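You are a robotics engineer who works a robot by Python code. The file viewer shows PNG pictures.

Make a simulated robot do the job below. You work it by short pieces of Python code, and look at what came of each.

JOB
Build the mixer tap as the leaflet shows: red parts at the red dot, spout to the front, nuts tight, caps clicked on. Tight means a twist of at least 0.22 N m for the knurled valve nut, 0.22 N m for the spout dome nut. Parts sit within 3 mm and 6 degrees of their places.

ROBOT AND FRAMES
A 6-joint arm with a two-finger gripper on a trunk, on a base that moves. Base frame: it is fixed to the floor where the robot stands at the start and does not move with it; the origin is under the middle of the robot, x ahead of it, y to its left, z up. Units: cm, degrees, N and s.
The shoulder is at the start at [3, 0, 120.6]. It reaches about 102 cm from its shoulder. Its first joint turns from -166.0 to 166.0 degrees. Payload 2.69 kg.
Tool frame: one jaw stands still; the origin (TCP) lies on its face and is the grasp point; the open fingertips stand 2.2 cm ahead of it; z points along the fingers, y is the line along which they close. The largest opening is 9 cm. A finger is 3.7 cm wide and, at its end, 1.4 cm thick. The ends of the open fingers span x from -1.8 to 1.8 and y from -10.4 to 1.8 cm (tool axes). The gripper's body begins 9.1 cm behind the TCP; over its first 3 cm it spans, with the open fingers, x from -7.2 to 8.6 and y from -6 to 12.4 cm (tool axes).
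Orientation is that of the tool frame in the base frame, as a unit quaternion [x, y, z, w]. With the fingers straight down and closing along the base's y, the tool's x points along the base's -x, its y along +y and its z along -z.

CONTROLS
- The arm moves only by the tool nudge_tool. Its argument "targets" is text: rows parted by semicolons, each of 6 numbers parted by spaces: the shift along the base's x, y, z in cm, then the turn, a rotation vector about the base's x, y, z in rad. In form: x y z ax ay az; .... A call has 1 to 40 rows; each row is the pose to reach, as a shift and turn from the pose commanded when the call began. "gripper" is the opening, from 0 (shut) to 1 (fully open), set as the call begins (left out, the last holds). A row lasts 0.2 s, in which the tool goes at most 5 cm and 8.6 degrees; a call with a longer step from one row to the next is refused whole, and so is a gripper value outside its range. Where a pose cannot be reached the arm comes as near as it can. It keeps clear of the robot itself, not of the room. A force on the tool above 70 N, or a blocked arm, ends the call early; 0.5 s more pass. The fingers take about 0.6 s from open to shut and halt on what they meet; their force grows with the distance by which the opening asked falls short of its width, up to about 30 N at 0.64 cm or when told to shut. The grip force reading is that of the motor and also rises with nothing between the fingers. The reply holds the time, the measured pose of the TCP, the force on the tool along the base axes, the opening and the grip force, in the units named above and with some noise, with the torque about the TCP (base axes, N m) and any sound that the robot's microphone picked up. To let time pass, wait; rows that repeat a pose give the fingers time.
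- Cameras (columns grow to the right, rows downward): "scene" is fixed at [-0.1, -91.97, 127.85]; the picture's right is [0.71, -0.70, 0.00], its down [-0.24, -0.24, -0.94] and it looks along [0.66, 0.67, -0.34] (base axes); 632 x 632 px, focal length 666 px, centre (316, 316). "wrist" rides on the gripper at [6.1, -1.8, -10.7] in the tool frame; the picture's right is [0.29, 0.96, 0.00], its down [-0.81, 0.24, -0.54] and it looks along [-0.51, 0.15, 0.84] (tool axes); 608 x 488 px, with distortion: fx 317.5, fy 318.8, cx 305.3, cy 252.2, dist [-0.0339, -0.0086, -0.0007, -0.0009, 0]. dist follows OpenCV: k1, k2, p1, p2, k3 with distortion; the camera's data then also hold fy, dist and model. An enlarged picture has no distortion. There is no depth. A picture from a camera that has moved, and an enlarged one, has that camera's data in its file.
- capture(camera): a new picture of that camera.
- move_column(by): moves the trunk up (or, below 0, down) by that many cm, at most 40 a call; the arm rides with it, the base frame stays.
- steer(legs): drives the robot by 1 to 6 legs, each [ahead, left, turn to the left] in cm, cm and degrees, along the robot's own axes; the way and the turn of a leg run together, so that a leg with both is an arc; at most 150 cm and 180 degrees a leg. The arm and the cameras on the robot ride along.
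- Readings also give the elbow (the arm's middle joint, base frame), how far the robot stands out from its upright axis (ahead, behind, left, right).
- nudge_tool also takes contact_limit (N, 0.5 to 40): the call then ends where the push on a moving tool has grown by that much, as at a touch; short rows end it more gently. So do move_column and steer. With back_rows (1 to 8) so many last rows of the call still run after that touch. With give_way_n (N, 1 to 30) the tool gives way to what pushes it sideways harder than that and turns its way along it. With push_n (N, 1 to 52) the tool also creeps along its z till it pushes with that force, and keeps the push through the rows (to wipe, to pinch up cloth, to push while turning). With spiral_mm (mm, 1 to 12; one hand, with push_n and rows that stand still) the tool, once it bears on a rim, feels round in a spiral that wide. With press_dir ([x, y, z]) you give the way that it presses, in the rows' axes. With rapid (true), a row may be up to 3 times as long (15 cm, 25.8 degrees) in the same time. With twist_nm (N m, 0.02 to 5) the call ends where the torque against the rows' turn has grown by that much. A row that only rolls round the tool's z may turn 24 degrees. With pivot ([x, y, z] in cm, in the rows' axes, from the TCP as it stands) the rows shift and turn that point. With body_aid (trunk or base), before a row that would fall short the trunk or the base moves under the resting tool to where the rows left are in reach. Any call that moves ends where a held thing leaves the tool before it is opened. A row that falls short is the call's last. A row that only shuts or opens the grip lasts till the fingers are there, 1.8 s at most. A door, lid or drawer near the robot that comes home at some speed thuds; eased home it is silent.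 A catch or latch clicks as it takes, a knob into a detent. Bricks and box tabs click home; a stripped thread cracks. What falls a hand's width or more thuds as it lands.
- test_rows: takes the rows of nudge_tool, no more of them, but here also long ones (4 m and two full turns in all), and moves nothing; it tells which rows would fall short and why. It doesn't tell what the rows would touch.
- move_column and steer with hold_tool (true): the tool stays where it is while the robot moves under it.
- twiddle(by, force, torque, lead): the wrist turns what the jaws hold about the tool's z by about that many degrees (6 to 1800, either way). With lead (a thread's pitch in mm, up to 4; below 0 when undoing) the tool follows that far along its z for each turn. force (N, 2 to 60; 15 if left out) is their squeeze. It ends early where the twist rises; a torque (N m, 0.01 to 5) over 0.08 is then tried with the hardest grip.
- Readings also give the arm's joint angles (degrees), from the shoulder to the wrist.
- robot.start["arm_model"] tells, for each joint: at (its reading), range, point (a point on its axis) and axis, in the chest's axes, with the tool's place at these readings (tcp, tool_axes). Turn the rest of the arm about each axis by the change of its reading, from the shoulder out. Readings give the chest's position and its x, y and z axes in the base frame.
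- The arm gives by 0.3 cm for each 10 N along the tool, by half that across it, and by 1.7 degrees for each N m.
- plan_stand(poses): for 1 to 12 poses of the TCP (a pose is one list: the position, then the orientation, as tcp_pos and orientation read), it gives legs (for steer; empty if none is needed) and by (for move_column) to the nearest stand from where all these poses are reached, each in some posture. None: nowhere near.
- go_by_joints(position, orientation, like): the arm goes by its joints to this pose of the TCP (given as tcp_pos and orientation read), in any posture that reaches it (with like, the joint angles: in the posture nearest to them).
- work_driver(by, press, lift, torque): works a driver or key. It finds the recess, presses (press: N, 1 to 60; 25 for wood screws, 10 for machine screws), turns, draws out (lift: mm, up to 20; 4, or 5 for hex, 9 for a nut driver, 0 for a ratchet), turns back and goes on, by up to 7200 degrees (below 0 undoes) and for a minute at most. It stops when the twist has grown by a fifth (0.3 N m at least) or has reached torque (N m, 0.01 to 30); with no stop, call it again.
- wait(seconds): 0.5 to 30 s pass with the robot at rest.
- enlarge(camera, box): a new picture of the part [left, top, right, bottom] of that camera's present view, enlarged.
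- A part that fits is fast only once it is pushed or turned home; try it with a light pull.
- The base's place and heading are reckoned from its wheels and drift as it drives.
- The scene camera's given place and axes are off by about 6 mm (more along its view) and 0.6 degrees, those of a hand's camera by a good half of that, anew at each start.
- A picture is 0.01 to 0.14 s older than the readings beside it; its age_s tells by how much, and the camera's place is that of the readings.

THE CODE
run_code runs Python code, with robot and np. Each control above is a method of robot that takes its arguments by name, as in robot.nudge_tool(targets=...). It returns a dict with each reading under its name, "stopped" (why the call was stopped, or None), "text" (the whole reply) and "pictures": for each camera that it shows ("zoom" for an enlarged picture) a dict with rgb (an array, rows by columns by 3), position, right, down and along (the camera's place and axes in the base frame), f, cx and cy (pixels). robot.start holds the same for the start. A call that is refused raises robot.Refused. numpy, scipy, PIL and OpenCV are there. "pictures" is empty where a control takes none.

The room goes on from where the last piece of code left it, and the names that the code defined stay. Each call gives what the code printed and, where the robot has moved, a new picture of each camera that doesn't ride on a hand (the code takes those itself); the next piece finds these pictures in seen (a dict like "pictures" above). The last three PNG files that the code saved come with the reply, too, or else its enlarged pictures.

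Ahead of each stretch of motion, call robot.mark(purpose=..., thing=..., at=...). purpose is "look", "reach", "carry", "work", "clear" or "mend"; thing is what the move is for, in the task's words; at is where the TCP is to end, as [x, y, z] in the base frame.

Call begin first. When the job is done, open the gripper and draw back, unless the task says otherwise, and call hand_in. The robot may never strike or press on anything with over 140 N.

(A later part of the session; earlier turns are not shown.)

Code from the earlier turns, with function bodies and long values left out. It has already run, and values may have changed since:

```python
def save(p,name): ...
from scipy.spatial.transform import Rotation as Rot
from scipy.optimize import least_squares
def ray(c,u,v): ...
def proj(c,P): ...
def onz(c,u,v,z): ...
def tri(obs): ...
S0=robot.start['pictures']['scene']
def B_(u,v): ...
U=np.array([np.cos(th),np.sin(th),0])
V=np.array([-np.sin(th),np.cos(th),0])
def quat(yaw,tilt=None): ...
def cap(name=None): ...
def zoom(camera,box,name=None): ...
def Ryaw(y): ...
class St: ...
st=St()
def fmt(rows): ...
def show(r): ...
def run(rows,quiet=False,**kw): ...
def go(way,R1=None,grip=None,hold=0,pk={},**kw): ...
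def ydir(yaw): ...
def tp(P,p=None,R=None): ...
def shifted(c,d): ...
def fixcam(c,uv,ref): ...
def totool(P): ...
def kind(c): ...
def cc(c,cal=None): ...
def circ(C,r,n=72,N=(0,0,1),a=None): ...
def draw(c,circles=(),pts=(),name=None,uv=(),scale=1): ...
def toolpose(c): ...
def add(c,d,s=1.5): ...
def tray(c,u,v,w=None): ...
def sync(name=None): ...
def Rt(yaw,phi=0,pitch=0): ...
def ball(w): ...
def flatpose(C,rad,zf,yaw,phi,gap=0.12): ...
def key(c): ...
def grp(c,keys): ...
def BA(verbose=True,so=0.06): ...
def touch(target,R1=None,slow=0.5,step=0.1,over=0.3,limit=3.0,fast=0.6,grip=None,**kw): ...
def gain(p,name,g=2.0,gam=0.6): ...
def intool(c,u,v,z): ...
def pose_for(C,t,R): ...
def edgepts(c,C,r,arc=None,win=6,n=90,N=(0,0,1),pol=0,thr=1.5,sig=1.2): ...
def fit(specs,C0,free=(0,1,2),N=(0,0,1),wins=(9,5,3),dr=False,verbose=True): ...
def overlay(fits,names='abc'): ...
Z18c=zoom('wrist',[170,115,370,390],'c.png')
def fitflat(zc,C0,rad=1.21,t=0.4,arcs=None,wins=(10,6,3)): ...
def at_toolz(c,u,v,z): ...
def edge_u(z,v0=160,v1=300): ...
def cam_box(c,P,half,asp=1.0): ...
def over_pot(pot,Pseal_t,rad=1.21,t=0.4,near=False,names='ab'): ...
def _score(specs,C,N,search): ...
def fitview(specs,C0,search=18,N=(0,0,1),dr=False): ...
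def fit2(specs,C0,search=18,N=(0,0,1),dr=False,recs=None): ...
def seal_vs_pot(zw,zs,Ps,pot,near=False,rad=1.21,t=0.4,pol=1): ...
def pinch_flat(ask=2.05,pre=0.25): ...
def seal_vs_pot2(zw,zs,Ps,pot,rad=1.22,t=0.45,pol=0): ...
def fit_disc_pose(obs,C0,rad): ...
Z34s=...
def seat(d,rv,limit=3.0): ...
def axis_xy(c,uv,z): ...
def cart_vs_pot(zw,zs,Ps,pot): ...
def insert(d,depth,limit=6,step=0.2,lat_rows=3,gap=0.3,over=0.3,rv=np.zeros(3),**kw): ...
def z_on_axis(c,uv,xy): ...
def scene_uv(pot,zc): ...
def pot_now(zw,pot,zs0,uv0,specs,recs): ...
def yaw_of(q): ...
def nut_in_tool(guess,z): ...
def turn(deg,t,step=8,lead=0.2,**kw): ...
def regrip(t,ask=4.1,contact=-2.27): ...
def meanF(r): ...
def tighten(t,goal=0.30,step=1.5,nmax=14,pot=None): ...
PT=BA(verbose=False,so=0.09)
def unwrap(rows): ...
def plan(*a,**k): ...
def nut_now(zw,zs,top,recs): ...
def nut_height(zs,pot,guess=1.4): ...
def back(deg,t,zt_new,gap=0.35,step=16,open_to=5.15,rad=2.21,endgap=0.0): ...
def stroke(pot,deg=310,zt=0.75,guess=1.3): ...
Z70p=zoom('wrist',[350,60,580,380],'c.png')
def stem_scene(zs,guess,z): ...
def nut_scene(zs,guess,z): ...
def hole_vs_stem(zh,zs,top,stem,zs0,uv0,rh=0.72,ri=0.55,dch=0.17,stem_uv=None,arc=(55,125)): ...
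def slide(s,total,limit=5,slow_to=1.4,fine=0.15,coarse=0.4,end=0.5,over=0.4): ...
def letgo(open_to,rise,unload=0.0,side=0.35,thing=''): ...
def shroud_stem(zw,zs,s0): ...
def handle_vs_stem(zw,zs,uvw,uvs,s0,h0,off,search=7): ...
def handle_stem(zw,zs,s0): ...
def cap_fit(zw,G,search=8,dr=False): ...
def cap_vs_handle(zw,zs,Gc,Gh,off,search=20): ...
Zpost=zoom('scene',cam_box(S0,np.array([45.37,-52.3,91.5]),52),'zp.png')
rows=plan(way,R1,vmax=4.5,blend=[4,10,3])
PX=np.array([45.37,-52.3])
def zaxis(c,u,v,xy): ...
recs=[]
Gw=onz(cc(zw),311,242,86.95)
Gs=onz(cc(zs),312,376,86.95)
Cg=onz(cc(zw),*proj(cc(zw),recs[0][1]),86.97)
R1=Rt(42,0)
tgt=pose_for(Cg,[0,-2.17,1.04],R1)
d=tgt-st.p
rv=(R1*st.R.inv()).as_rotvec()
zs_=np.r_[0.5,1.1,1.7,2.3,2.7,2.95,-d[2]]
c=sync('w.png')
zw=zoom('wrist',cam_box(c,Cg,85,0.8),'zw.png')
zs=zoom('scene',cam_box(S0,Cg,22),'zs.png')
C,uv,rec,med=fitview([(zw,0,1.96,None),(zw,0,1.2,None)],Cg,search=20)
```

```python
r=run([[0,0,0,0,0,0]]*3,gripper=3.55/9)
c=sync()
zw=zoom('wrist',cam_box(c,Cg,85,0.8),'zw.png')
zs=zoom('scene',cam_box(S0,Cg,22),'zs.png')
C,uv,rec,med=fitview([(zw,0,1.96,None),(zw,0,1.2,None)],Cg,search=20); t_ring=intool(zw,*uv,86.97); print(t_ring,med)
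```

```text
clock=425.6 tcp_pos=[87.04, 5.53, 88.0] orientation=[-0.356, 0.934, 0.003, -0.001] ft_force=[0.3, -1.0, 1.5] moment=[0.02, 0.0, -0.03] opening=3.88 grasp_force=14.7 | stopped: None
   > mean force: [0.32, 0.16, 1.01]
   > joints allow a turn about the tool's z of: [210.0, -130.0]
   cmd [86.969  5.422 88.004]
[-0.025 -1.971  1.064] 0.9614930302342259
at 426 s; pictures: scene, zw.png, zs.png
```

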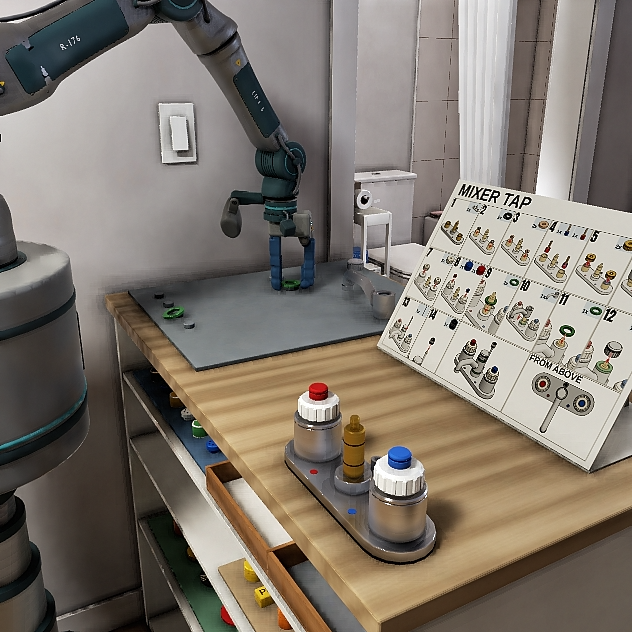

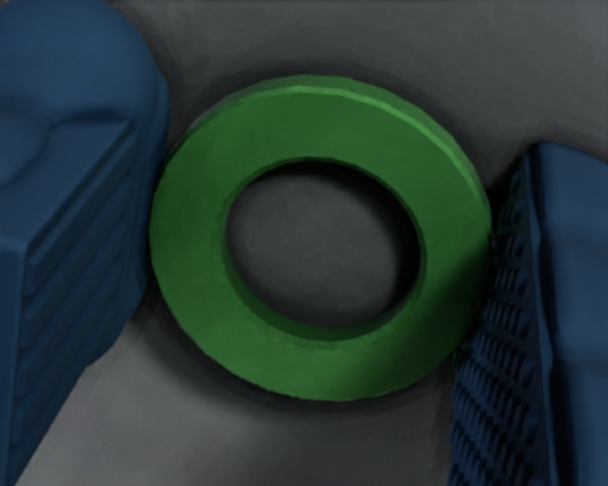

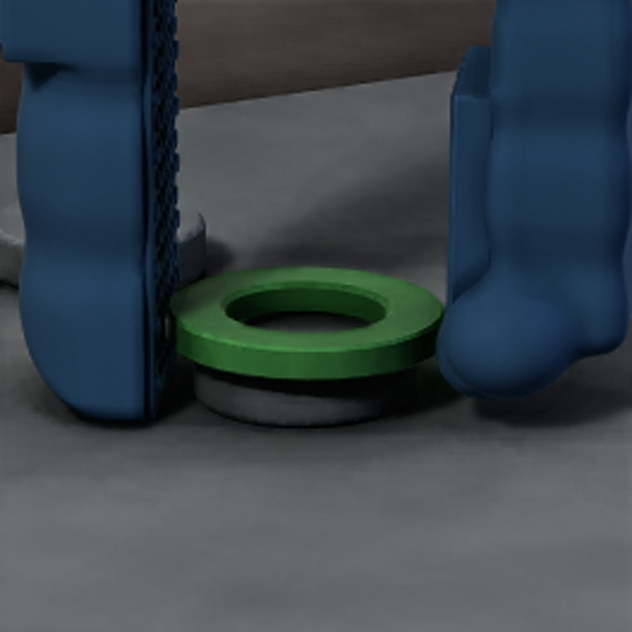

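```python
t_ring=at_toolz(zw,*uv,1.0); print(t_ring)
PT_tip=np.array([45.35,-52.28,94.24])
R1=Rt(40,0); tgt=pose_for(PT_tip+[0,0,0.45+0.7],t_ring,R1)
robot.mark(purpose='carry',thing='green ring',at=[float(x) for x in pose_for([45.35,-52.28,89.5],t_ring,R1)])
way=[st.p+[0,0,6],[68,-19,100],[tgt[0]+3.0,tgt[1]+3.0,99.8],tgt+[0,0,1.2],tgt]
r=go(way,R1,pk=dict(vmax=4.0,blend=[4,10,3,1.5],amax=1.1))
c=sync('w.png')
G=st.p+st.R.apply(t_ring)
zw=zoom('wrist',cam_box(c,G,85,0.8),'zw.png')
zs=zoom('scene',cam_box(S0,PT_tip+[0,0,0],40),'zs.png')
```

```text
[ 0.008 -1.97   1.   ]
clock=431.3 tcp_pos=[44.05, -50.61, 96.41] orientation=[-0.343, 0.939, 0.0, 0.003] ft_force=[-0.4, 0.9, -0.7] moment=[0.0, -0.02, 0.02] opening=3.88 grasp_force=14.7 | stopped: None
   > joints allow a turn about the tool's z of: [280.0, -60.0]
   cmd [ 44.09  -50.766  96.39 ]
at 431 s; pictures: scene, w.png, zw.png, zs.png
```

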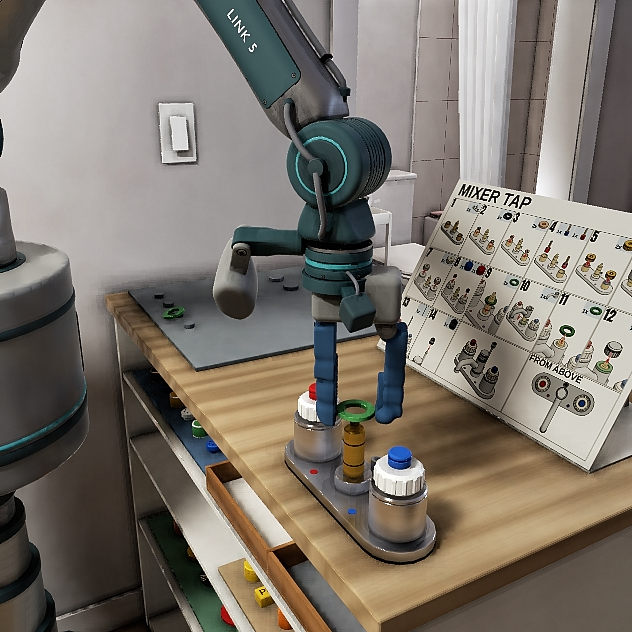

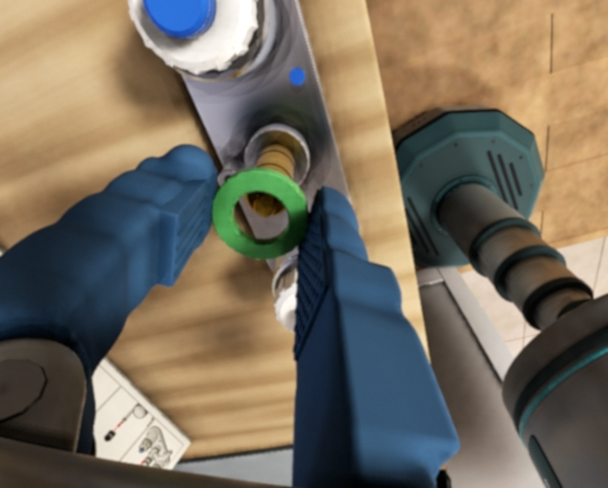

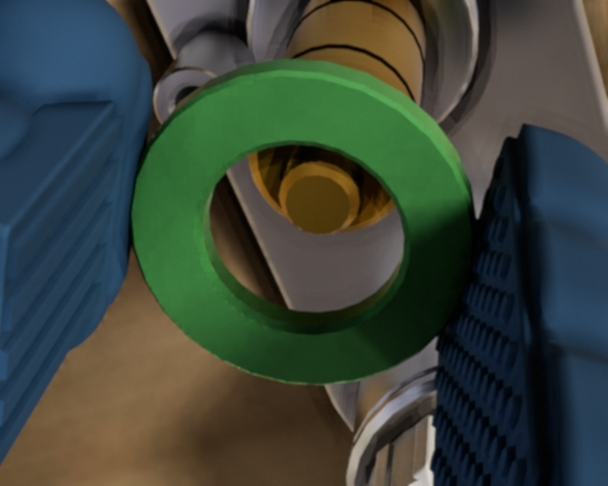

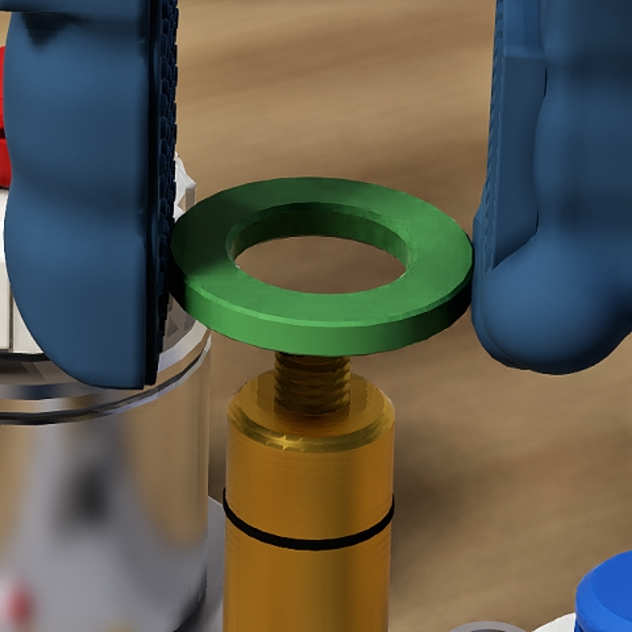

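```python
def pose2(specs,C0,N0=(0,0,1),iters=3,win=5,show_=True):
    """per-camera 2-D shift + common tilt; returns triangulated centre and normal"""
    cams=[]
    for s in specs:
        if not any(s[0] is c for c in cams): cams.append(s[0])
    Cs=[np.array(C0[i] if np.ndim(C0)==2 else C0,float) for i in range(len(cams))]; N=np.array(N0,float); N/=np.linalg.norm(N)
    idx=[[i for i,c in enumerate(cams) if c is s[0]][0] for s in specs]
    for it in range(iters):
        E=[edgepts(q[0],Cs[i]+N*q[1],q[2],q[3],max(3,win-it),N=N,pol=(q[4] if len(q)>4 else 0)) for q,i in zip(specs,idx)]
        def unpack(x):
            Nn=N+np.r_[x[:2],0]; Nn/=np.linalg.norm(Nn)
            return Nn,[C+x[2+2*i]*cc(c)['right']+x[3+2*i]*cc(c)['down'] for i,(C,c) in enumerate(zip(Cs,cams))]
        def res(x):
            Nn,Cx=unpack(x); out=[]
            for q,e,i in zip(specs,E,idx):
                if len(e)==0: continue
                uv=proj(cc(q[0]),circ(Cx[i]+Nn*q[1],q[2],240,Nn)); j=np.argmin(((e[:,None]-uv[None])**2).sum(2),1)
                t=uv[(j+1)%240]-uv[j-1]; t/=np.linalg.norm(t,axis=1)[:,None]; dd=e-uv[j]; out.append(dd[:,0]*t[:,1]-dd[:,1]*t[:,0])
            return np.concatenate(out)
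        so=least_squares(res,np.full(2+2*len(cams),1e-3),loss='soft_l1',f_scale=0.8,diff_step=None); N,Cs=unpack(so.x)
    recs=[([q for q,i2 in zip(specs,idx) if i2==i],Cs[i],[e for e,i2 in zip(E,idx) if i2==i],N,0.) for i in range(len(cams))]
    if len(cams)>1: P,e=tri([(cc(c),*proj(cc(c),C)) for c,C in zip(cams,Cs)])
    else: P,e=Cs[0],[0]
    print('pose2',P,'miss',round(2*e[0],3),'N',N,'tilt',round(np.degrees(np.arccos(N[2])),1),'med',round(float(np.median(np.abs(so.fun))),2)); return P,N,recs
Gw=onz(cc(zw),302,232,G[2]); Gs=onz(cc(zs),322,249,G[2])
Cr,Nr,recs=pose2([(zw,0,1.95,None),(zw,0,1.21,None),(zs,0,1.95,None),(zs,0,1.21,None)],np.array([Gw,Gs]),win=7,iters=4)
Tw=onz(cc(zw),317,203,94.24); Ts=onz(cc(Zpost),316,173,94.24)
Tip=fit2([(zw,0,0.4,None),(Zpost,0,0.4,None)],np.array([Tw,Ts]),recs=recs,search=5,dr=True)
overlay(recs); print('tip-ring',Tip-Cr)
```

```text
pose2 [ 45.418 -52.314  95.225] miss 0.082 N [ 0.006 -0.018  1.   ] tilt 1.1 med 1.03
fit2 [ 45.303 -52.337  94.337] miss 0.096 [([317.7, 205.1], 0.22, np.float64(-0.003)), ([315.9, 171.0], 0.22, np.float64(0.0))]
tip-ring [-0.115 -0.023 -0.888]
at 431 s; pictures: a.png, b.png, c.png
```

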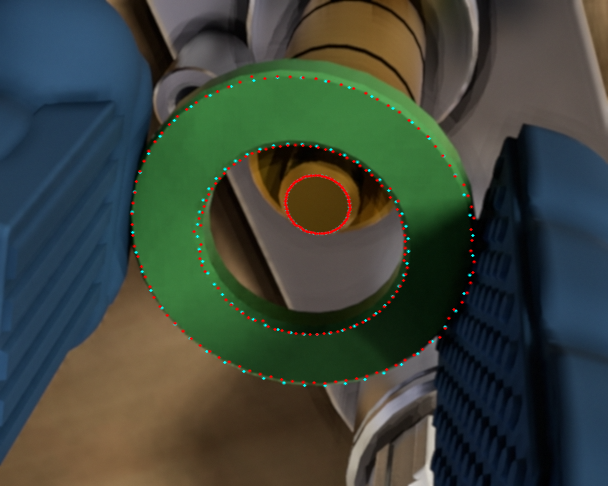

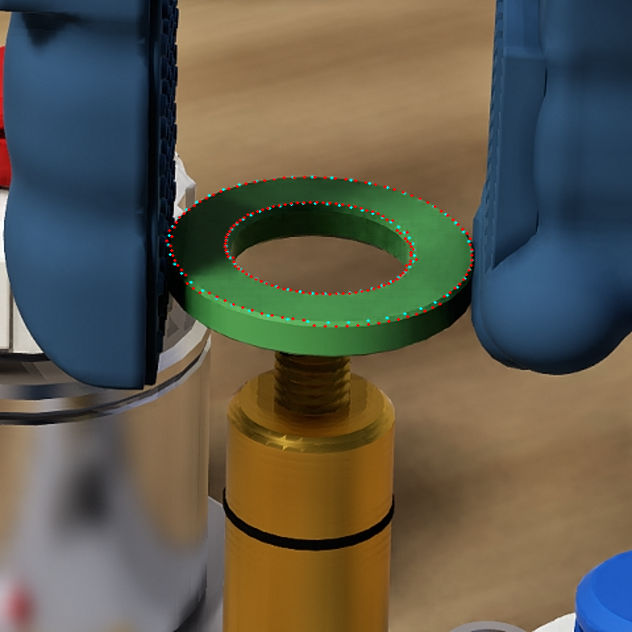

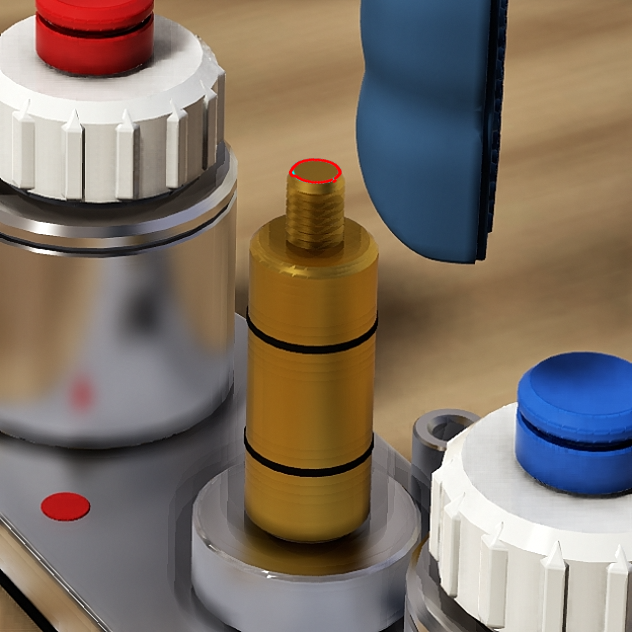

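```python
TipP=Tip.copy()
zs_=np.r_[0.3,0.7,1.1,1.45,1.65,1.8,1.95,2.1,2.3,2.6,3.0,3.4,3.8,4.2,4.6,5.0,5.3,5.5,5.65,5.8,5.95]
z0=st.last['tcp_pos'][2]
r=run([np.r_[np.array([-0.10,-0.02])*min(1,(i+1)/3),-z,0,0,0] for i,z in enumerate(zs_)],contact_limit=3); print(z0-r['tcp_pos'][2])
c=sync('w.png')
G=st.p+st.R.apply(t_ring)
zs=zoom('scene',cam_box(S0,np.array([45.35,-52.3,90.5]),52),'zs.png'); print(G)
```

```text
clock=435.2 tcp_pos=[44.19, -50.69, 91.67] orientation=[-0.342, 0.94, 0.001, 0.003] ft_force=[-1.4, -2.3, -0.2] moment=[-0.03, -0.01, -0.05] opening=3.88 grasp_force=14.6 | stopped: stopped in row 17: the force on the tool changed by as much as was asked; the commanded pose now lies on the row's line, as far along as the tool got
   > joints allow a turn about the tool's z of: [280.0, -60.0]
   > stopped in row 17: the force on the tool changed by as much as was asked; the commanded pose now lies on the row's line, as far along as the tool got
   cmd [ 44.19 -50.69  91.67]
4.739999999999995
[ 45.225 -52.228  90.464]
at 435 s; pictures: scene, w.png, zs.png
```

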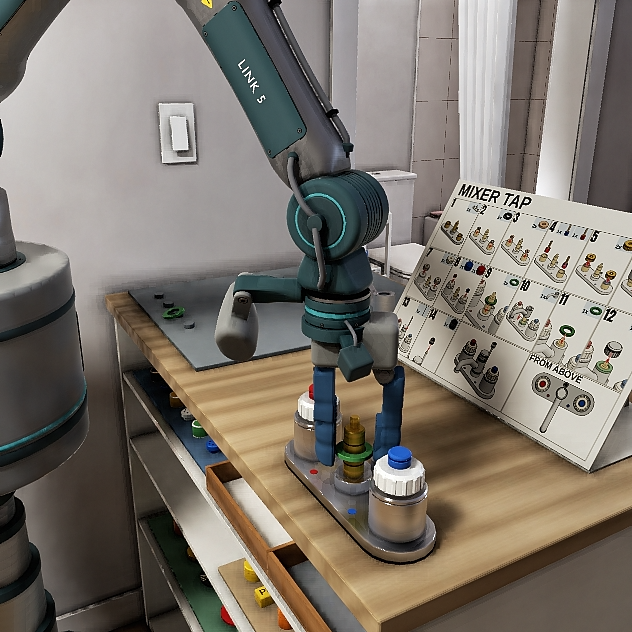

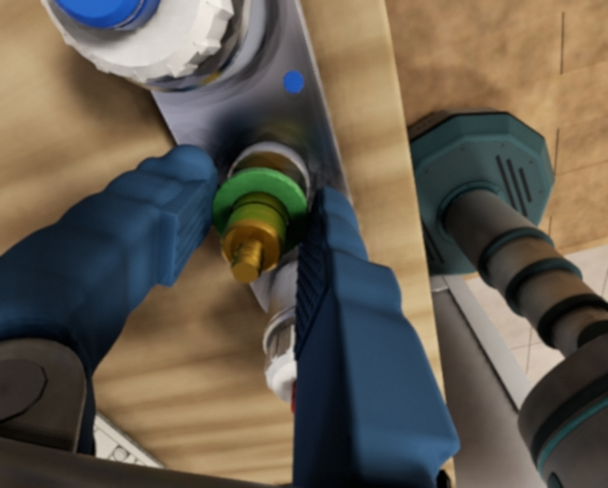

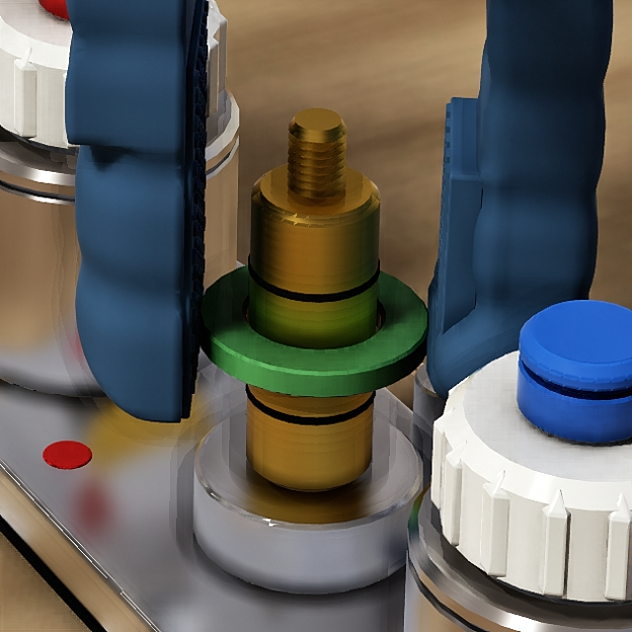

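```python
z0=st.last['tcp_pos'][2]
r=run([np.r_[-0.02,-0.04,-z,0,0,0] for z in (0.25,0.5,0.7,0.85,1.0)],contact_limit=4); print(z0-r['tcp_pos'][2])
c=sync('w.png')
G=st.p+st.R.apply(t_ring)
zs=zoom('scene',cam_box(S0,np.array([45.35,-52.3,90.5]),52),'zs.png'); print(G)
```

```text
clock=436.7 tcp_pos=[43.95, -50.66, 90.44] orientation=[-0.343, 0.939, 0.0, 0.002] ft_force=[-0.8, 1.4, -0.4] moment=[0.01, -0.02, -0.03] opening=3.88 grasp_force=14.6 | stopped: None
   > joints allow a turn about the tool's z of: [280.0, -60.0]
   cmd [ 43.939 -50.755  90.46 ]
1.230000000000004
[ 45.137 -52.226  89.628]
at 437 s; pictures: scene, w.png, zs.png
```

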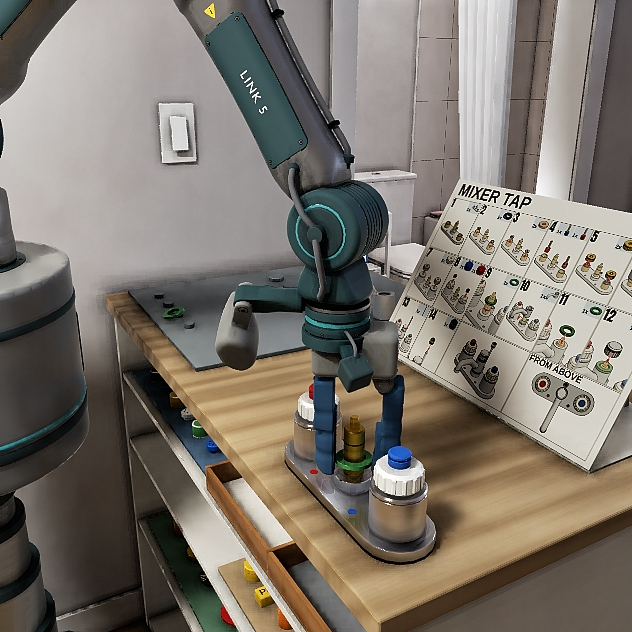

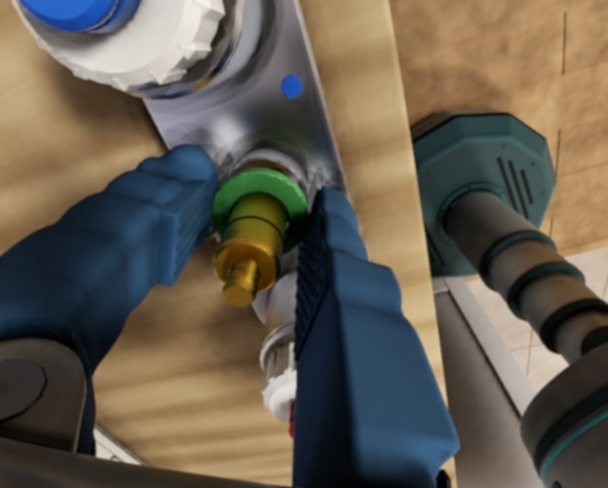

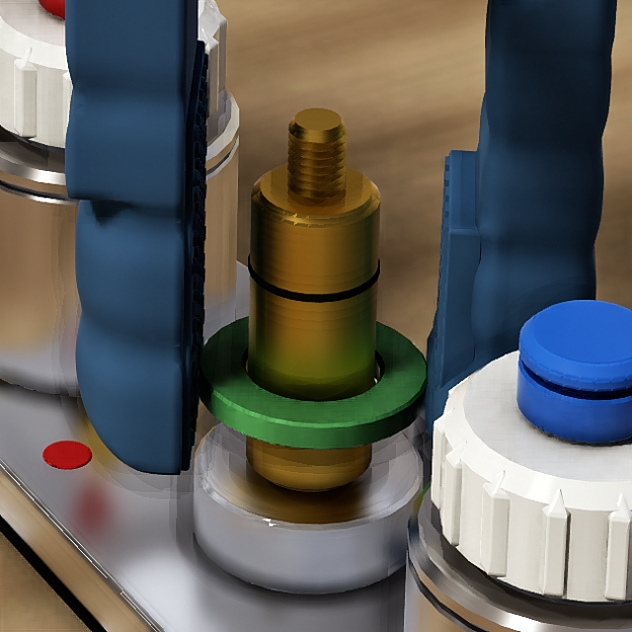

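```python
letgo(4.7,8.0,side=0.35,thing='green ring')
zs=zoom('scene',cam_box(S0,np.array([45.35,-52.3,90.5]),52),'zs.png')
Wring1=st.c; save(Wring1,'w.png')
zsp=zoom('scene',cam_box(S0,np.array([90.5,-15,88.5]),36),'zsp.png')
```

```text
clock=438.5 tcp_pos=[43.54, -50.36, 98.62] orientation=[-0.343, 0.939, 0.0, 0.002] ft_force=[-0.5, 0.6, 0.4] moment=[-0.01, -0.02, 0.07] opening=4.67 grasp_force=0.1 | stopped: None
   > joints allow a turn about the tool's z of: [280.0, -60.0]
   cmd [ 43.646 -50.449  98.627]
at 439 s; pictures: scene, zs.png, w.png, zsp.png
```

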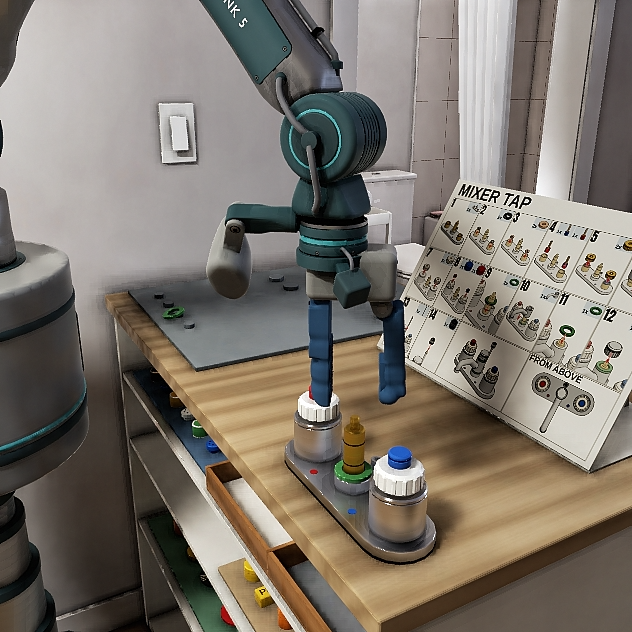

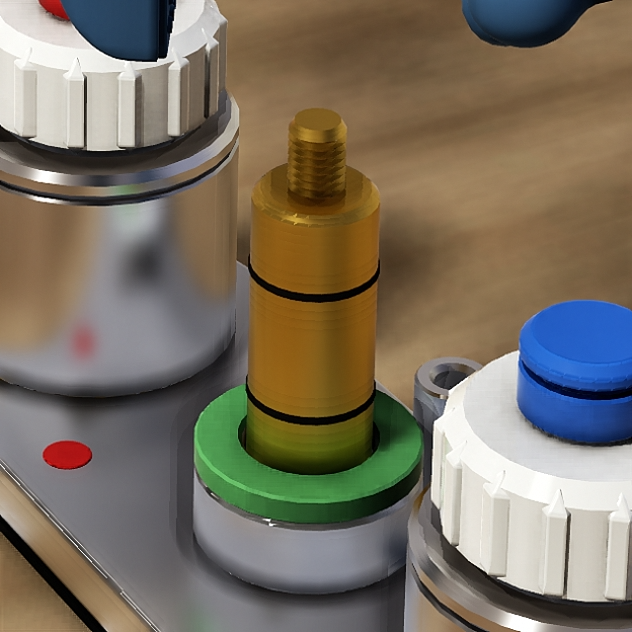

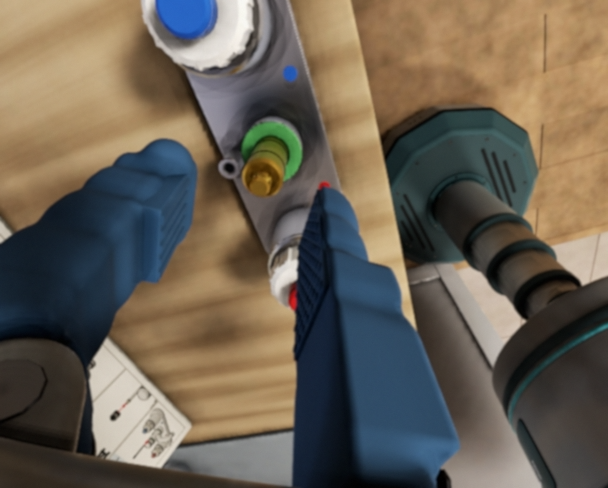

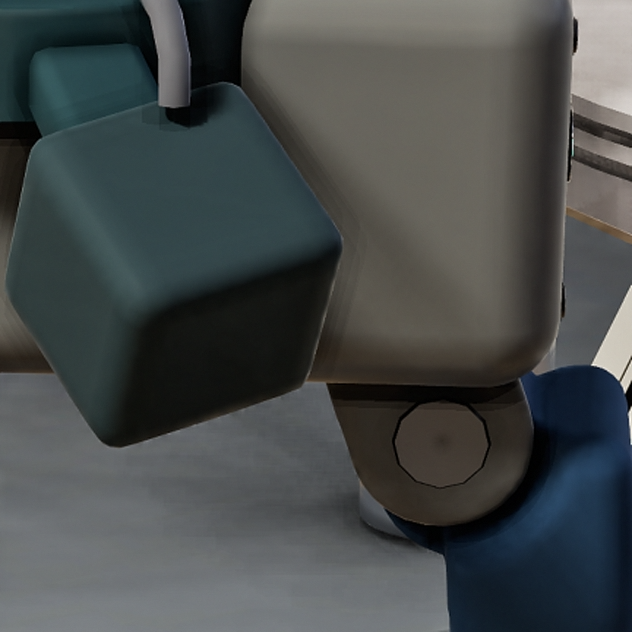

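```python
names=[k for k,v in globals().items() if isinstance(v,dict) and 'rgb' in v]
print(names)
Hub=np.array([89.03,-20.03,90.14]); Noz=np.array([92.64,-7.94,87.56])
ax=(Noz-Hub)[:2]; al=np.degrees(np.arctan2(ax[1],ax[0])); ax/=np.linalg.norm(ax); print(al)
out=[]
for k in names:
    c_=globals()[k]
    try:
        uv_=proj(cc(c_),np.array([Hub,Noz])); h,w=np.asarray(c_['rgb']).shape[:2]
        if (uv_>0).all() and (uv_[:,0]<w).all() and (uv_[:,1]<h).all(): out.append((k,round(float(np.linalg.norm(uv_[0]-uv_[1])))))
    except Exception as e: pass
print(out)
print(PT)
```

```text
['k', 'S0', 'W0', 'Z', 'W1', 'Za', 'Zb', 'Zc', 'S1', 'W2', 'Z2s', 'Z2w', 'Z2m', 'Z2t', 'Z2u', 'Z2v', 'cs', 'cu', 'cv_', 'Zs3', 'Zw3', 'Zw4', 'c', 'w', 'W3', 'Z3w', 'Z3s', 'Z3h', 'Z3c', 'W3b', 'W4', 'Z4w', 'Z4s', 'W5', 'Z5w', 'Z5s', 'ZpR', 'ZpB', 'ZpC', 'W6', 'Z6w', 'Z6s', 'W7', 'Z7w', 'Z7s', 'W8', 'Z8s', 'W9', 'Z9w', 'Z9s', 'W10', 'Z10w', 'Z10s', 'W11', 'Z11w', 'Z11s', 'W12', 'Z12w', 'Z12s', 'Z13w', 'W14', 'Z14w', 'Z14s', 'W15', 'Z15w', 'Z15s', 'W16', 'Z16w', 'Z16s', 'W17', 'Z17w', 'Z17s', 'W18', 'Z18a', 'Z18b', 'Z18c', 'Z18w', 'W19', 'Z19w', 'W20', 'Z20w', 'W21', 'Z21w', 'Z21s', 'W22', 'Z22w', 'Z22s', 'W23', 'Z23w', 'Z23s', 'W24', 'Z24w', 'Z24s', 'W25', 'Z25w', 'Z25s', 'Z26w', 'Z26s', 'Z26r', 'W27', 'Z27w', 'Z27s', 'W28', 'Z28w', 'Z29w', 'W30', 'Z30w', 'Z30s', 'W31', 'Z31w', 'Z31s', 'W32', 'Z32w', 'Z32s', 'W33', 'Z33w', 'Z33s', 'zz', 'W34', 'Z34w', 'Z34s', 'Z34k', 'Z34r', 'Z34d', 'W35', 'Z35w', 'Z36w', 'W37', 'Z37w', 'Z37s', 'W38', 'Z38w', 'Z38s', 'W39', 'Z39w', 'Z39s', 'Z39c', 'W40', 'Z40w', 'Z40s', 'Z40g', 'Z40gs', 'W41', 'Z41w', 'W42', 'Z42w', 'W43', 'Z43w', 'Z43s', 'W44', 'Z44s', 'Z44w', 'Z45s', 'W46', 'Z46w', 'Z46s', 'W47', 'Z47w', 'Z47n', 'Z47d', 'Z47s', 'W48', 'Z48w', 'W49', 'Z49w',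 'Z49s', 'W50', 'Z50s', 'Z51s', 'W52', 'Z52w', 'Z52s', 'Z52p', 'W53', 'Z53w', 'Z53n', 'W54', 'Z54w', 'W55', 'Z55w', 'Z55s', 'zs', 'W56', 'Z56w', 'Z56s', 'W57', 'Z57s', 'W58', 'Z58s', 'Z58w', 'W59', 'Z60s', 'Z61s', 'Z62s', 'Z63s', 'W64', 'Z64w', 'W65', 'Z65w', 'Z65s', 'Z65r', 'W66', 'Z66s', 'Z66w', 'ZpB2', 'W67', 'Z67w', 'Z67s', 'W68', 'Z68w', 'Z68s', 'W69', 'Z69w', 'Z69s', 'Zq0', 'Zq1', 'W70', 'Z70w', 'Z70p', 'Z70h', 'W71', 'Z71w', 'ZR3', 'W72', 'Z72w', 'Z72s', 'Z72h', 'W73', 'Z73s', 'Z73h', 'Z74s', 'Z75s', 'ZB3', 'W76', 'Z76w', 'W77', 'Z77w', 'W78', 'Z78s', 'Z78h', 'Z79s', 'Z80s', 'Z80h', 'W80', 'Z80w', 'Z80b', 'W81', 'Z81w', 'ZR4', 'W82', 'Z82w', 'W83', 'Z83w', 'Z83s', 'Z84s', 'W85', 'Z85w', 'Z85s', 'W86', 'Z86w', 'ZB4', 'W87', 'Z87w', 'W88', 'Z88w', 'Z88s', 'Z89s', 'W90', 'Z90w', 'Z90s', 'Zrc', 'W91', 'Z91w', 'W92', 'Z92w', 'Z92s', 'zw', 'zw_cap', 'Wblue', 'Wrod', 'Zrod', 'zg', 'zl', 'Zpost', 'Wpost', 'Wring1', 'zsp']
73.37469698751971
[('S0', 36), ('W0', 51), ('W1', 62), ('Zb', 209), ('Zc', 110), ('S1', 36), ('W18', 159), ('Z18c', 279), ('W19', 216), ('W20', 215), ('W21', 220), ('W22', 220), ('Z34s', 209), ('W70', 227), ('Z70p', 331), ('W71', 254), ('zsp', 320)]
{'bc': array([74.538, 13.53 , 91.854]), 'bcap': array([101.921,   4.037,  86.998]), 'd1': array([74.442,  1.769, 86.199]), 'dome': array([108.848,   4.705,  87.574]), 'g2': array([88.313,  3.743, 86.92 ]), 'gd': array([ 48.152, -53.175,  88.437]), 'gl': array([90.241, 10.588, 86.5  ]), 'h1': array([70.605, -4.78 , 87.999]), 'h2': array([80.425,  6.708, 87.95 ]), 'mc': array([ 51.574, -14.673,  85.54 ]), 'n1': array([85.413, 14.73 , 87.557]), 'n2': array([95.479, 12.054, 87.515]), 'noz': array([92.609, -7.924, 87.561]), 'pB': array([ 43.173, -59.778,  88.789]), 'pR': array([ 47.526, -44.807,  88.832]), 'rc': array([68.628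,  2.434, 87.095]), 'rd': array([ 43.934, -47.752,  86.299]), 'rodstand': array([96.912,  6.605, 88.65 ]), 'rodtip': array([96.972,  6.655, 96.929]), 's1': array([ 62.269, -11.936,  85.95 ]), 's2': array([ 83.369, -15.563,  85.94 ]), 'sh1': array([82.794, -6.657, 90.183]), 'sh2': array([ 99.87 , -16.151,  90.272])}
at 439 s; pictures: none, as the robot has not moved
```

```python
gain(Z34s,'a.png',1.3); gain(Z70p,'b.png',1.3); gain(Z18c,'c.png',1.3)
```

```text
at 439 s; pictures: a.png, b.png, c.png
```

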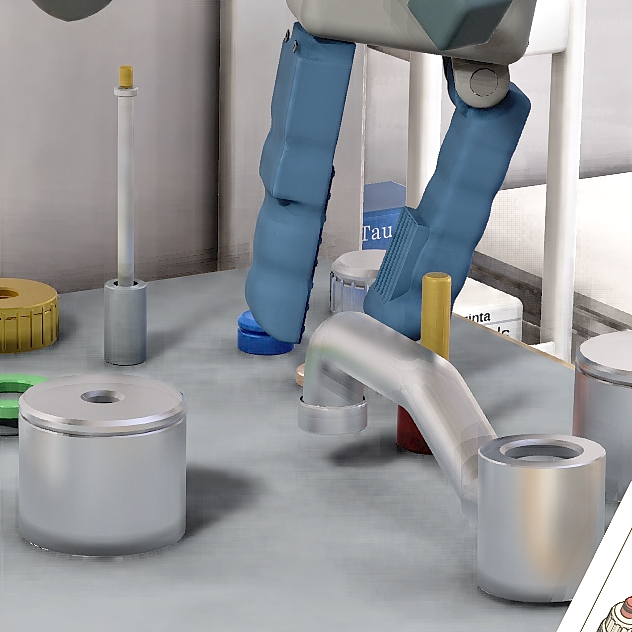

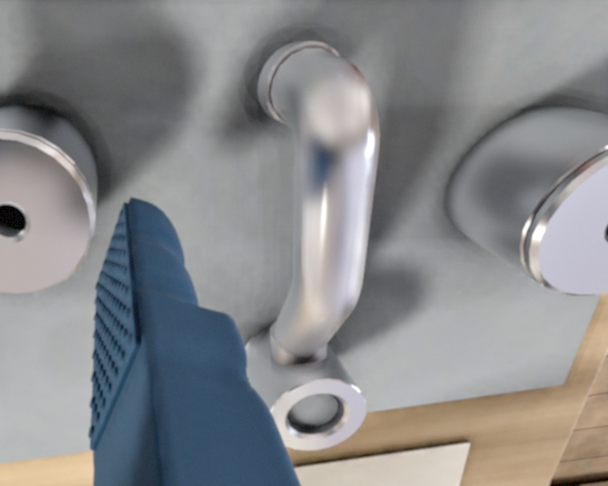

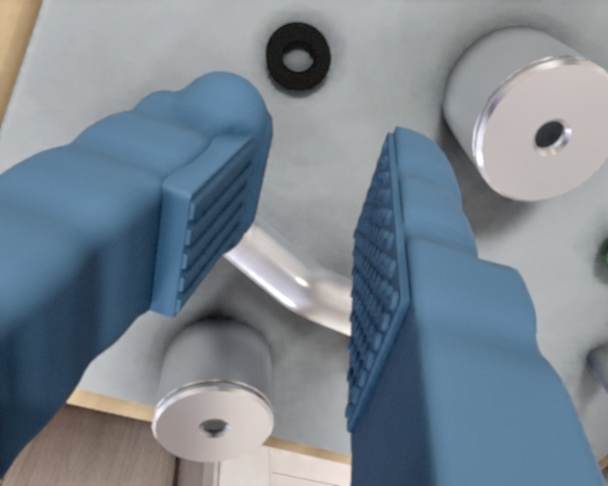

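```python
R1=Rt(al-180,0)
tgt=pose_for(Hub,[0,-2.35,3.4],R1); print(tgt)
way=[[50,-43,101],[68,-20,100.5],tgt-np.r_[U[:2]*5,0]+[0,0,4.5],tgt]
rows=plan(way,R1,vmax=4.5,blend=[4,10,4],rmax=11,rot_span=(0.03,0.8),dyaw=-147); print(len(rows), robot.test_rows(targets=fmt(rows))['text'][:300])
U3=np.r_[U[:2],0];V3=np.r_[V[:2],0]
for q in rows[::2]:
    p=st.p+q[:3]; R=Rot.from_rotvec(q[3:])*st.R; k=p+R.apply([-7.2,12.4,-9.1]); k2=p+R.apply([8.6,-2,-9.1])
    print(p.round(1),round(yaw_of(R.as_quat())),'corner u,v,z',round(k@U3,1),round(k@V3,1),round(k[2],1),'cam',round(k2@U3,1),round(k2@V3,1))
```

```text
[ 91.282 -20.702  93.54 ]
21 every row is in reach
[ 44.1 -50.   98.9] 40 corner u,v,z 49.4 -24.1 108.0 cam 52.1 -45.3
[ 47.2 -46.3 100. ] 29 corner u,v,z 54.0 -18.8 109.1 cam 52.6 -40.1
[ 51.6 -41.  100.9] 8 corner u,v,z 62.0 -12.3 110.1 cam 53.1 -31.7
[ 55.8 -35.6 100.8] -13 corner u,v,z 69.8 -7.5 110.0 cam 54.5 -22.4
[ 60.1 -30.1 100.7] -34 corner u,v,z 76.6 -4.4 109.9 cam 56.9 -12.9
[ 64.6 -24.9 100.6] -55 corner u,v,z 82.2 -2.6 109.7 cam 60.9 -3.6
[ 70.4 -21.2 100.1] -76 corner u,v,z 87.7 -2.7 109.2 cam 67.5 4.1
[ 77.1 -19.7  99.3] -97 corner u,v,z 92.8 -4.7 108.4 cam 76.3 8.8
[ 83.9 -19.5  98.3] -107 corner u,v,z 98.3 -5.0 107.4 cam 84.4 11.2
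[ 89.5 -20.2  95.2] -107 corner u,v,z 103.9 -4.3 104.3 cam 90.0 12.0
[ 91.3 -20.7  93.5] -107 corner u,v,z 105.7 -4.3 102.6 cam 91.8 12.0
at 439 s; pictures: scene
```

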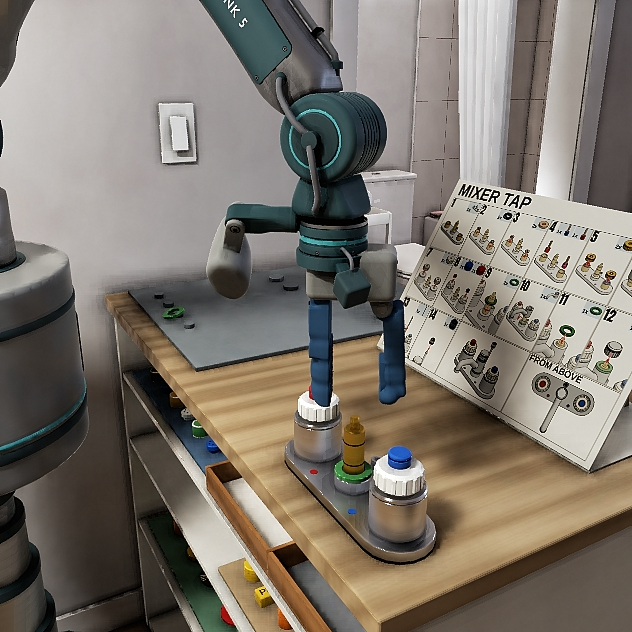

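```python
Pbl=onz(cc(S0),377.5,348,85.45); print(Pbl,Pbl@U3,Pbl@V3)
o,dv=ray(cc(S0),460,179); s=(Pbl@V3-o@V3)/(dv@V3); Ptl=o+s*dv; print(Ptl,Ptl@U3)
R1=Rt(al-180+6,0)
tgt=pose_for(Hub,[0,-2.35,3.4],R1); print(tgt)
way=[[50,-43,101],[68,-17,100.5],tgt-U3*3+V3*4+[0,0,4.5],tgt]
rows=plan(way,R1,vmax=4.5,blend=[4,10,3.5],rmax=11,rot_span=(0.03,0.85),dyaw=-141); print(len(rows), robot.test_rows(targets=fmt(rows))['text'][:300])
for q in rows[8:]:
    p=st.p+q[:3]; R=Rot.from_rotvec(q[3:])*st.R; k=p+R.apply([-7.2,12.4,-9.1]); k2=p+R.apply([8.6,-2,-9.1])
    print(p.round(1),round(yaw_of(R.as_quat())),'corner u,v,z',round(k@U3,1),round(k@V3,1),round(k[2],1))
```

```text
[ 77.316 -28.599  85.45 ] 82.05668906853116 -7.900548795012304
[ 91.77  -32.418 111.587] 97.00630186352114
[ 91.34  -20.463  93.54 ]
19 every row is in reach
[ 62.4 -25.1 100.7] -35 corner u,v,z 77.8 0.8 109.8
[ 65.1 -21.9 100.5] -46 corner u,v,z 81.1 2.4 109.7
[ 68.4 -19.3 100.3] -56 corner u,v,z 84.7 3.3 109.5
[ 72.2 -17.5 100. ] -67 corner u,v,z 88.4 3.4 109.1
[ 76.2 -16.6  99.6] -78 corner u,v,z 92.2 2.7 108.7
[ 80.4 -16.3  99.1] -88 corner u,v,z 95.8 1.4 108.2
[ 84.5 -16.1  98.6] -99 corner u,v,z 98.9 0.1 107.7
[ 88.5 -16.3  97.7] -101 corner u,v,z 102.6 0.5 106.8
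[ 90.5 -18.4  95.5] -101 corner u,v,z 105.1 -1.0 104.6
[ 91.1 -20.   94. ] -101 corner u,v,z 106.1 -2.3 103.1
[ 91.3 -20.5  93.5] -101 corner u,v,z 106.4 -2.7 102.6
at 439 s; pictures: scene
```

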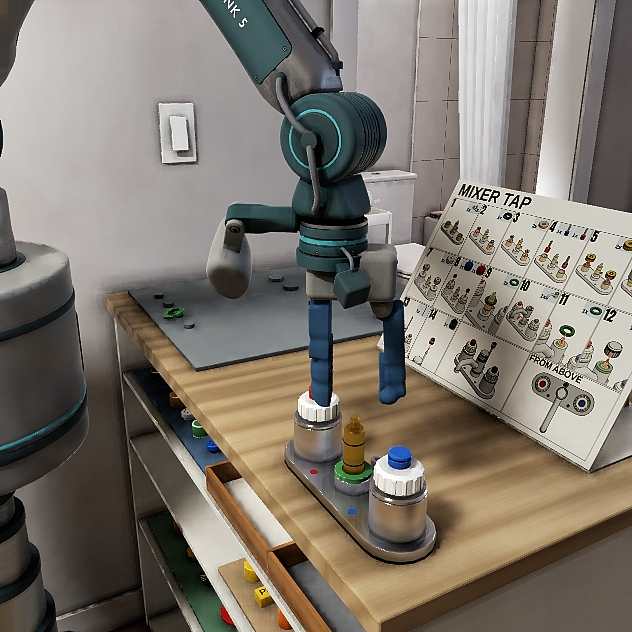

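```python
robot.mark(purpose='reach',thing='spout',at=[float(x) for x in pose_for(Hub,[0,-2.0,-0.1],R1)])
r=run(rows,rapid=True,gripper=4.8/9)
c=sync('w.png')
zw=zoom('wrist',cam_box(c,Hub,75,0.8),'zw.png')
zs=zoom('scene',cam_box(S0,Hub+[1,4,0],38),'zs.png')
```

```text
clock=442.6 tcp_pos=[91.3, -20.26, 93.27] orientation=[0.77, 0.638, -0.002, -0.002] ft_force=[0.5, 0.6, 0.1] moment=[0.03, -0.02, -0.01] opening=4.79 grasp_force=0.0 | stopped: None
   > joints allow a turn about the tool's z of: [90.0, -250.0]
   cmd [ 91.34  -20.463  93.54 ]
at 443 s; pictures: scene, w.png, zw.png, zs.png
```

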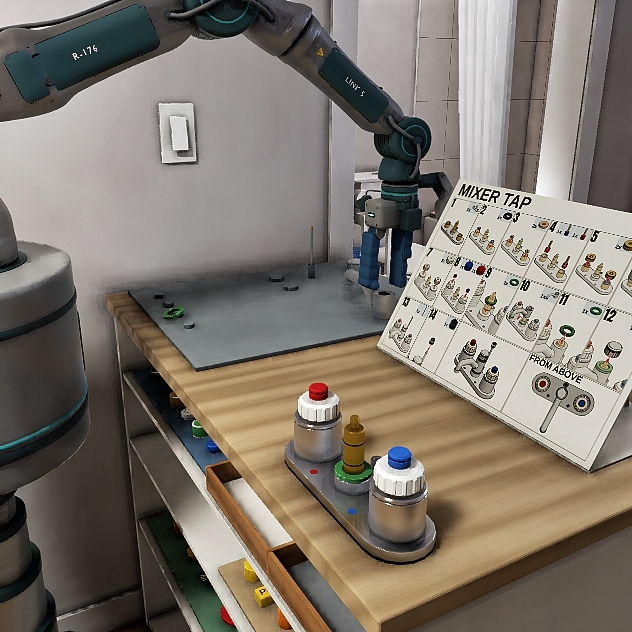

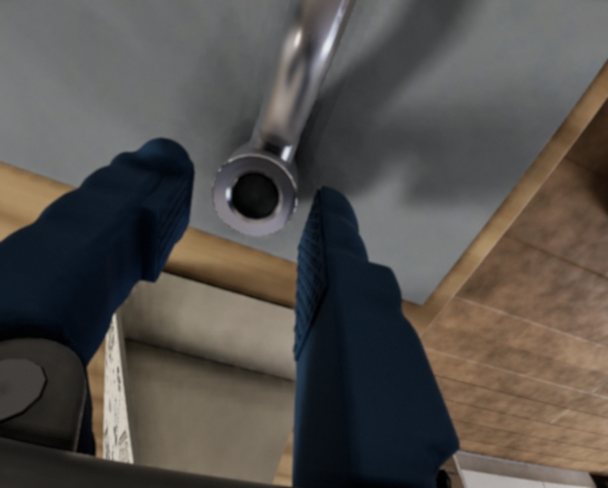

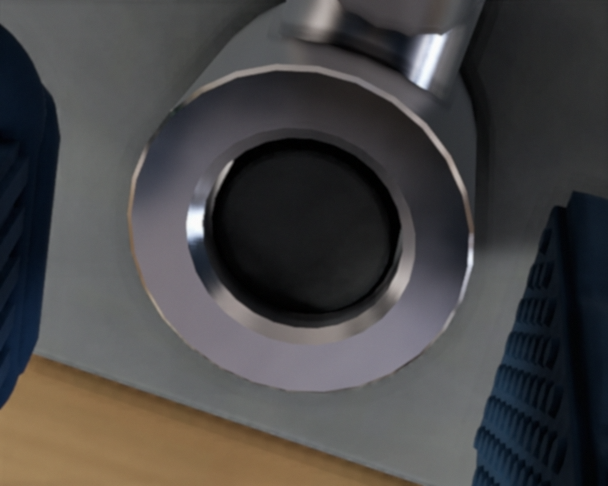

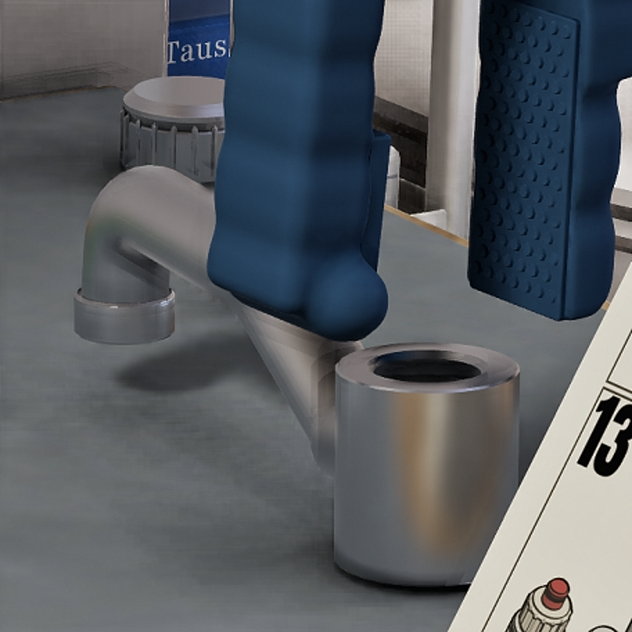

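```python
recs=[]
Gw=onz(cc(zw),301,228,90.14); Gs=onz(cc(zs),428,368,90.14)
H=fit2([(zw,0,1.85,None),(zs,0,1.85,None)],np.array([Gw,Gs]),recs=recs,dr=True,search=6)
H2=fit2([(zw,0,1.3,None),(zs,0,1.3,None)],np.array([Gw,Gs]),recs=recs,dr=True,search=6)
overlay(recs)
print(intool(zw,*proj(cc(zw),recs[0][1]),H[2]), st.p)
print(proj(cc(zs),PT['noz']))
```

```text
fit2 [ 89.026 -20.036  90.097] miss 0.124 [([302.2, 239.2], 0.34, np.float64(0.06)), ([428.5, 367.2], 1.19, np.float64(0.044))]
fit2 [ 89.013 -19.932  90.081] miss 0.33 [([295.6, 222.9], 1.7, np.float64(0.012)), ([429.1, 366.2], 1.09, np.float64(-0.06))]
[-0.055 -2.496  3.094] [ 91.46  -20.408  93.181]
[124.362 323.695]
at 443 s; pictures: a.png, b.png
```

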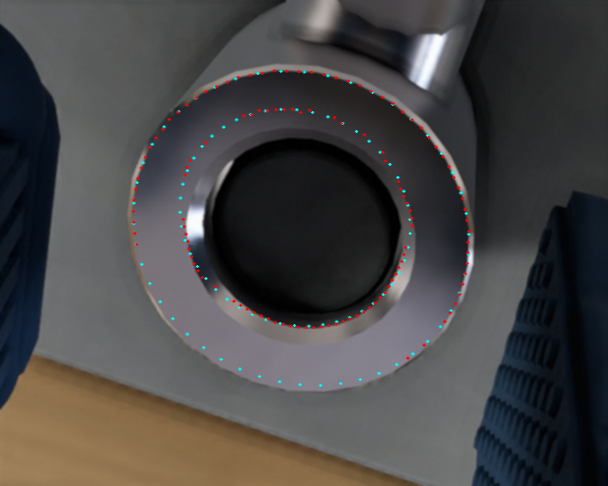

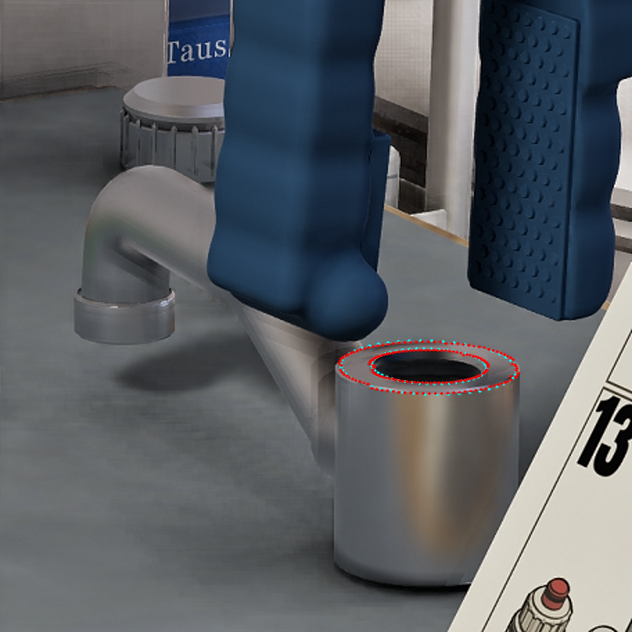

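```python
Hc=onz(cc(zw),*proj(cc(zw),recs[0][1]),90.12)
d=Hc-(st.p+st.R.apply([0,-2.08,-0.1])); print(d)
fz=[0.15,0.35,0.55,0.75,0.9,1.0]; fl=[0.1,0.25,0.45,0.7,0.9,1.0]
r=run([np.r_[d[:2]*b,d[2]*a,0,0,0] for a,b in zip(fz,fl)],contact_limit=4)
c=sync()
zw=zoom('wrist',cam_box(c,Hc,95,0.8),'zw.png')
C,uv,rec,med=fitview([(zw,0,1.9,None)],Hc,search=15); t=intool(zw,*uv,90.12); print(t,med); overlay([rec])
```

```text
[-0.427  0.046 -3.17 ]
clock=444.3 tcp_pos=[90.98, -20.26, 90.08] orientation=[0.77, 0.638, 0.0, -0.001] ft_force=[-0.8, -0.8, 0.3] moment=[-0.01, 0.04, 0.0] opening=4.79 grasp_force=0.0 | stopped: None
   > joints allow a turn about the tool's z of: [90.0, -250.0]
   cmd [ 91.033 -20.362  90.011]
[ 0.06  -2.103  0.053] 0.7135954147290506
at 444 s; pictures: scene, zw.png, a.png
```

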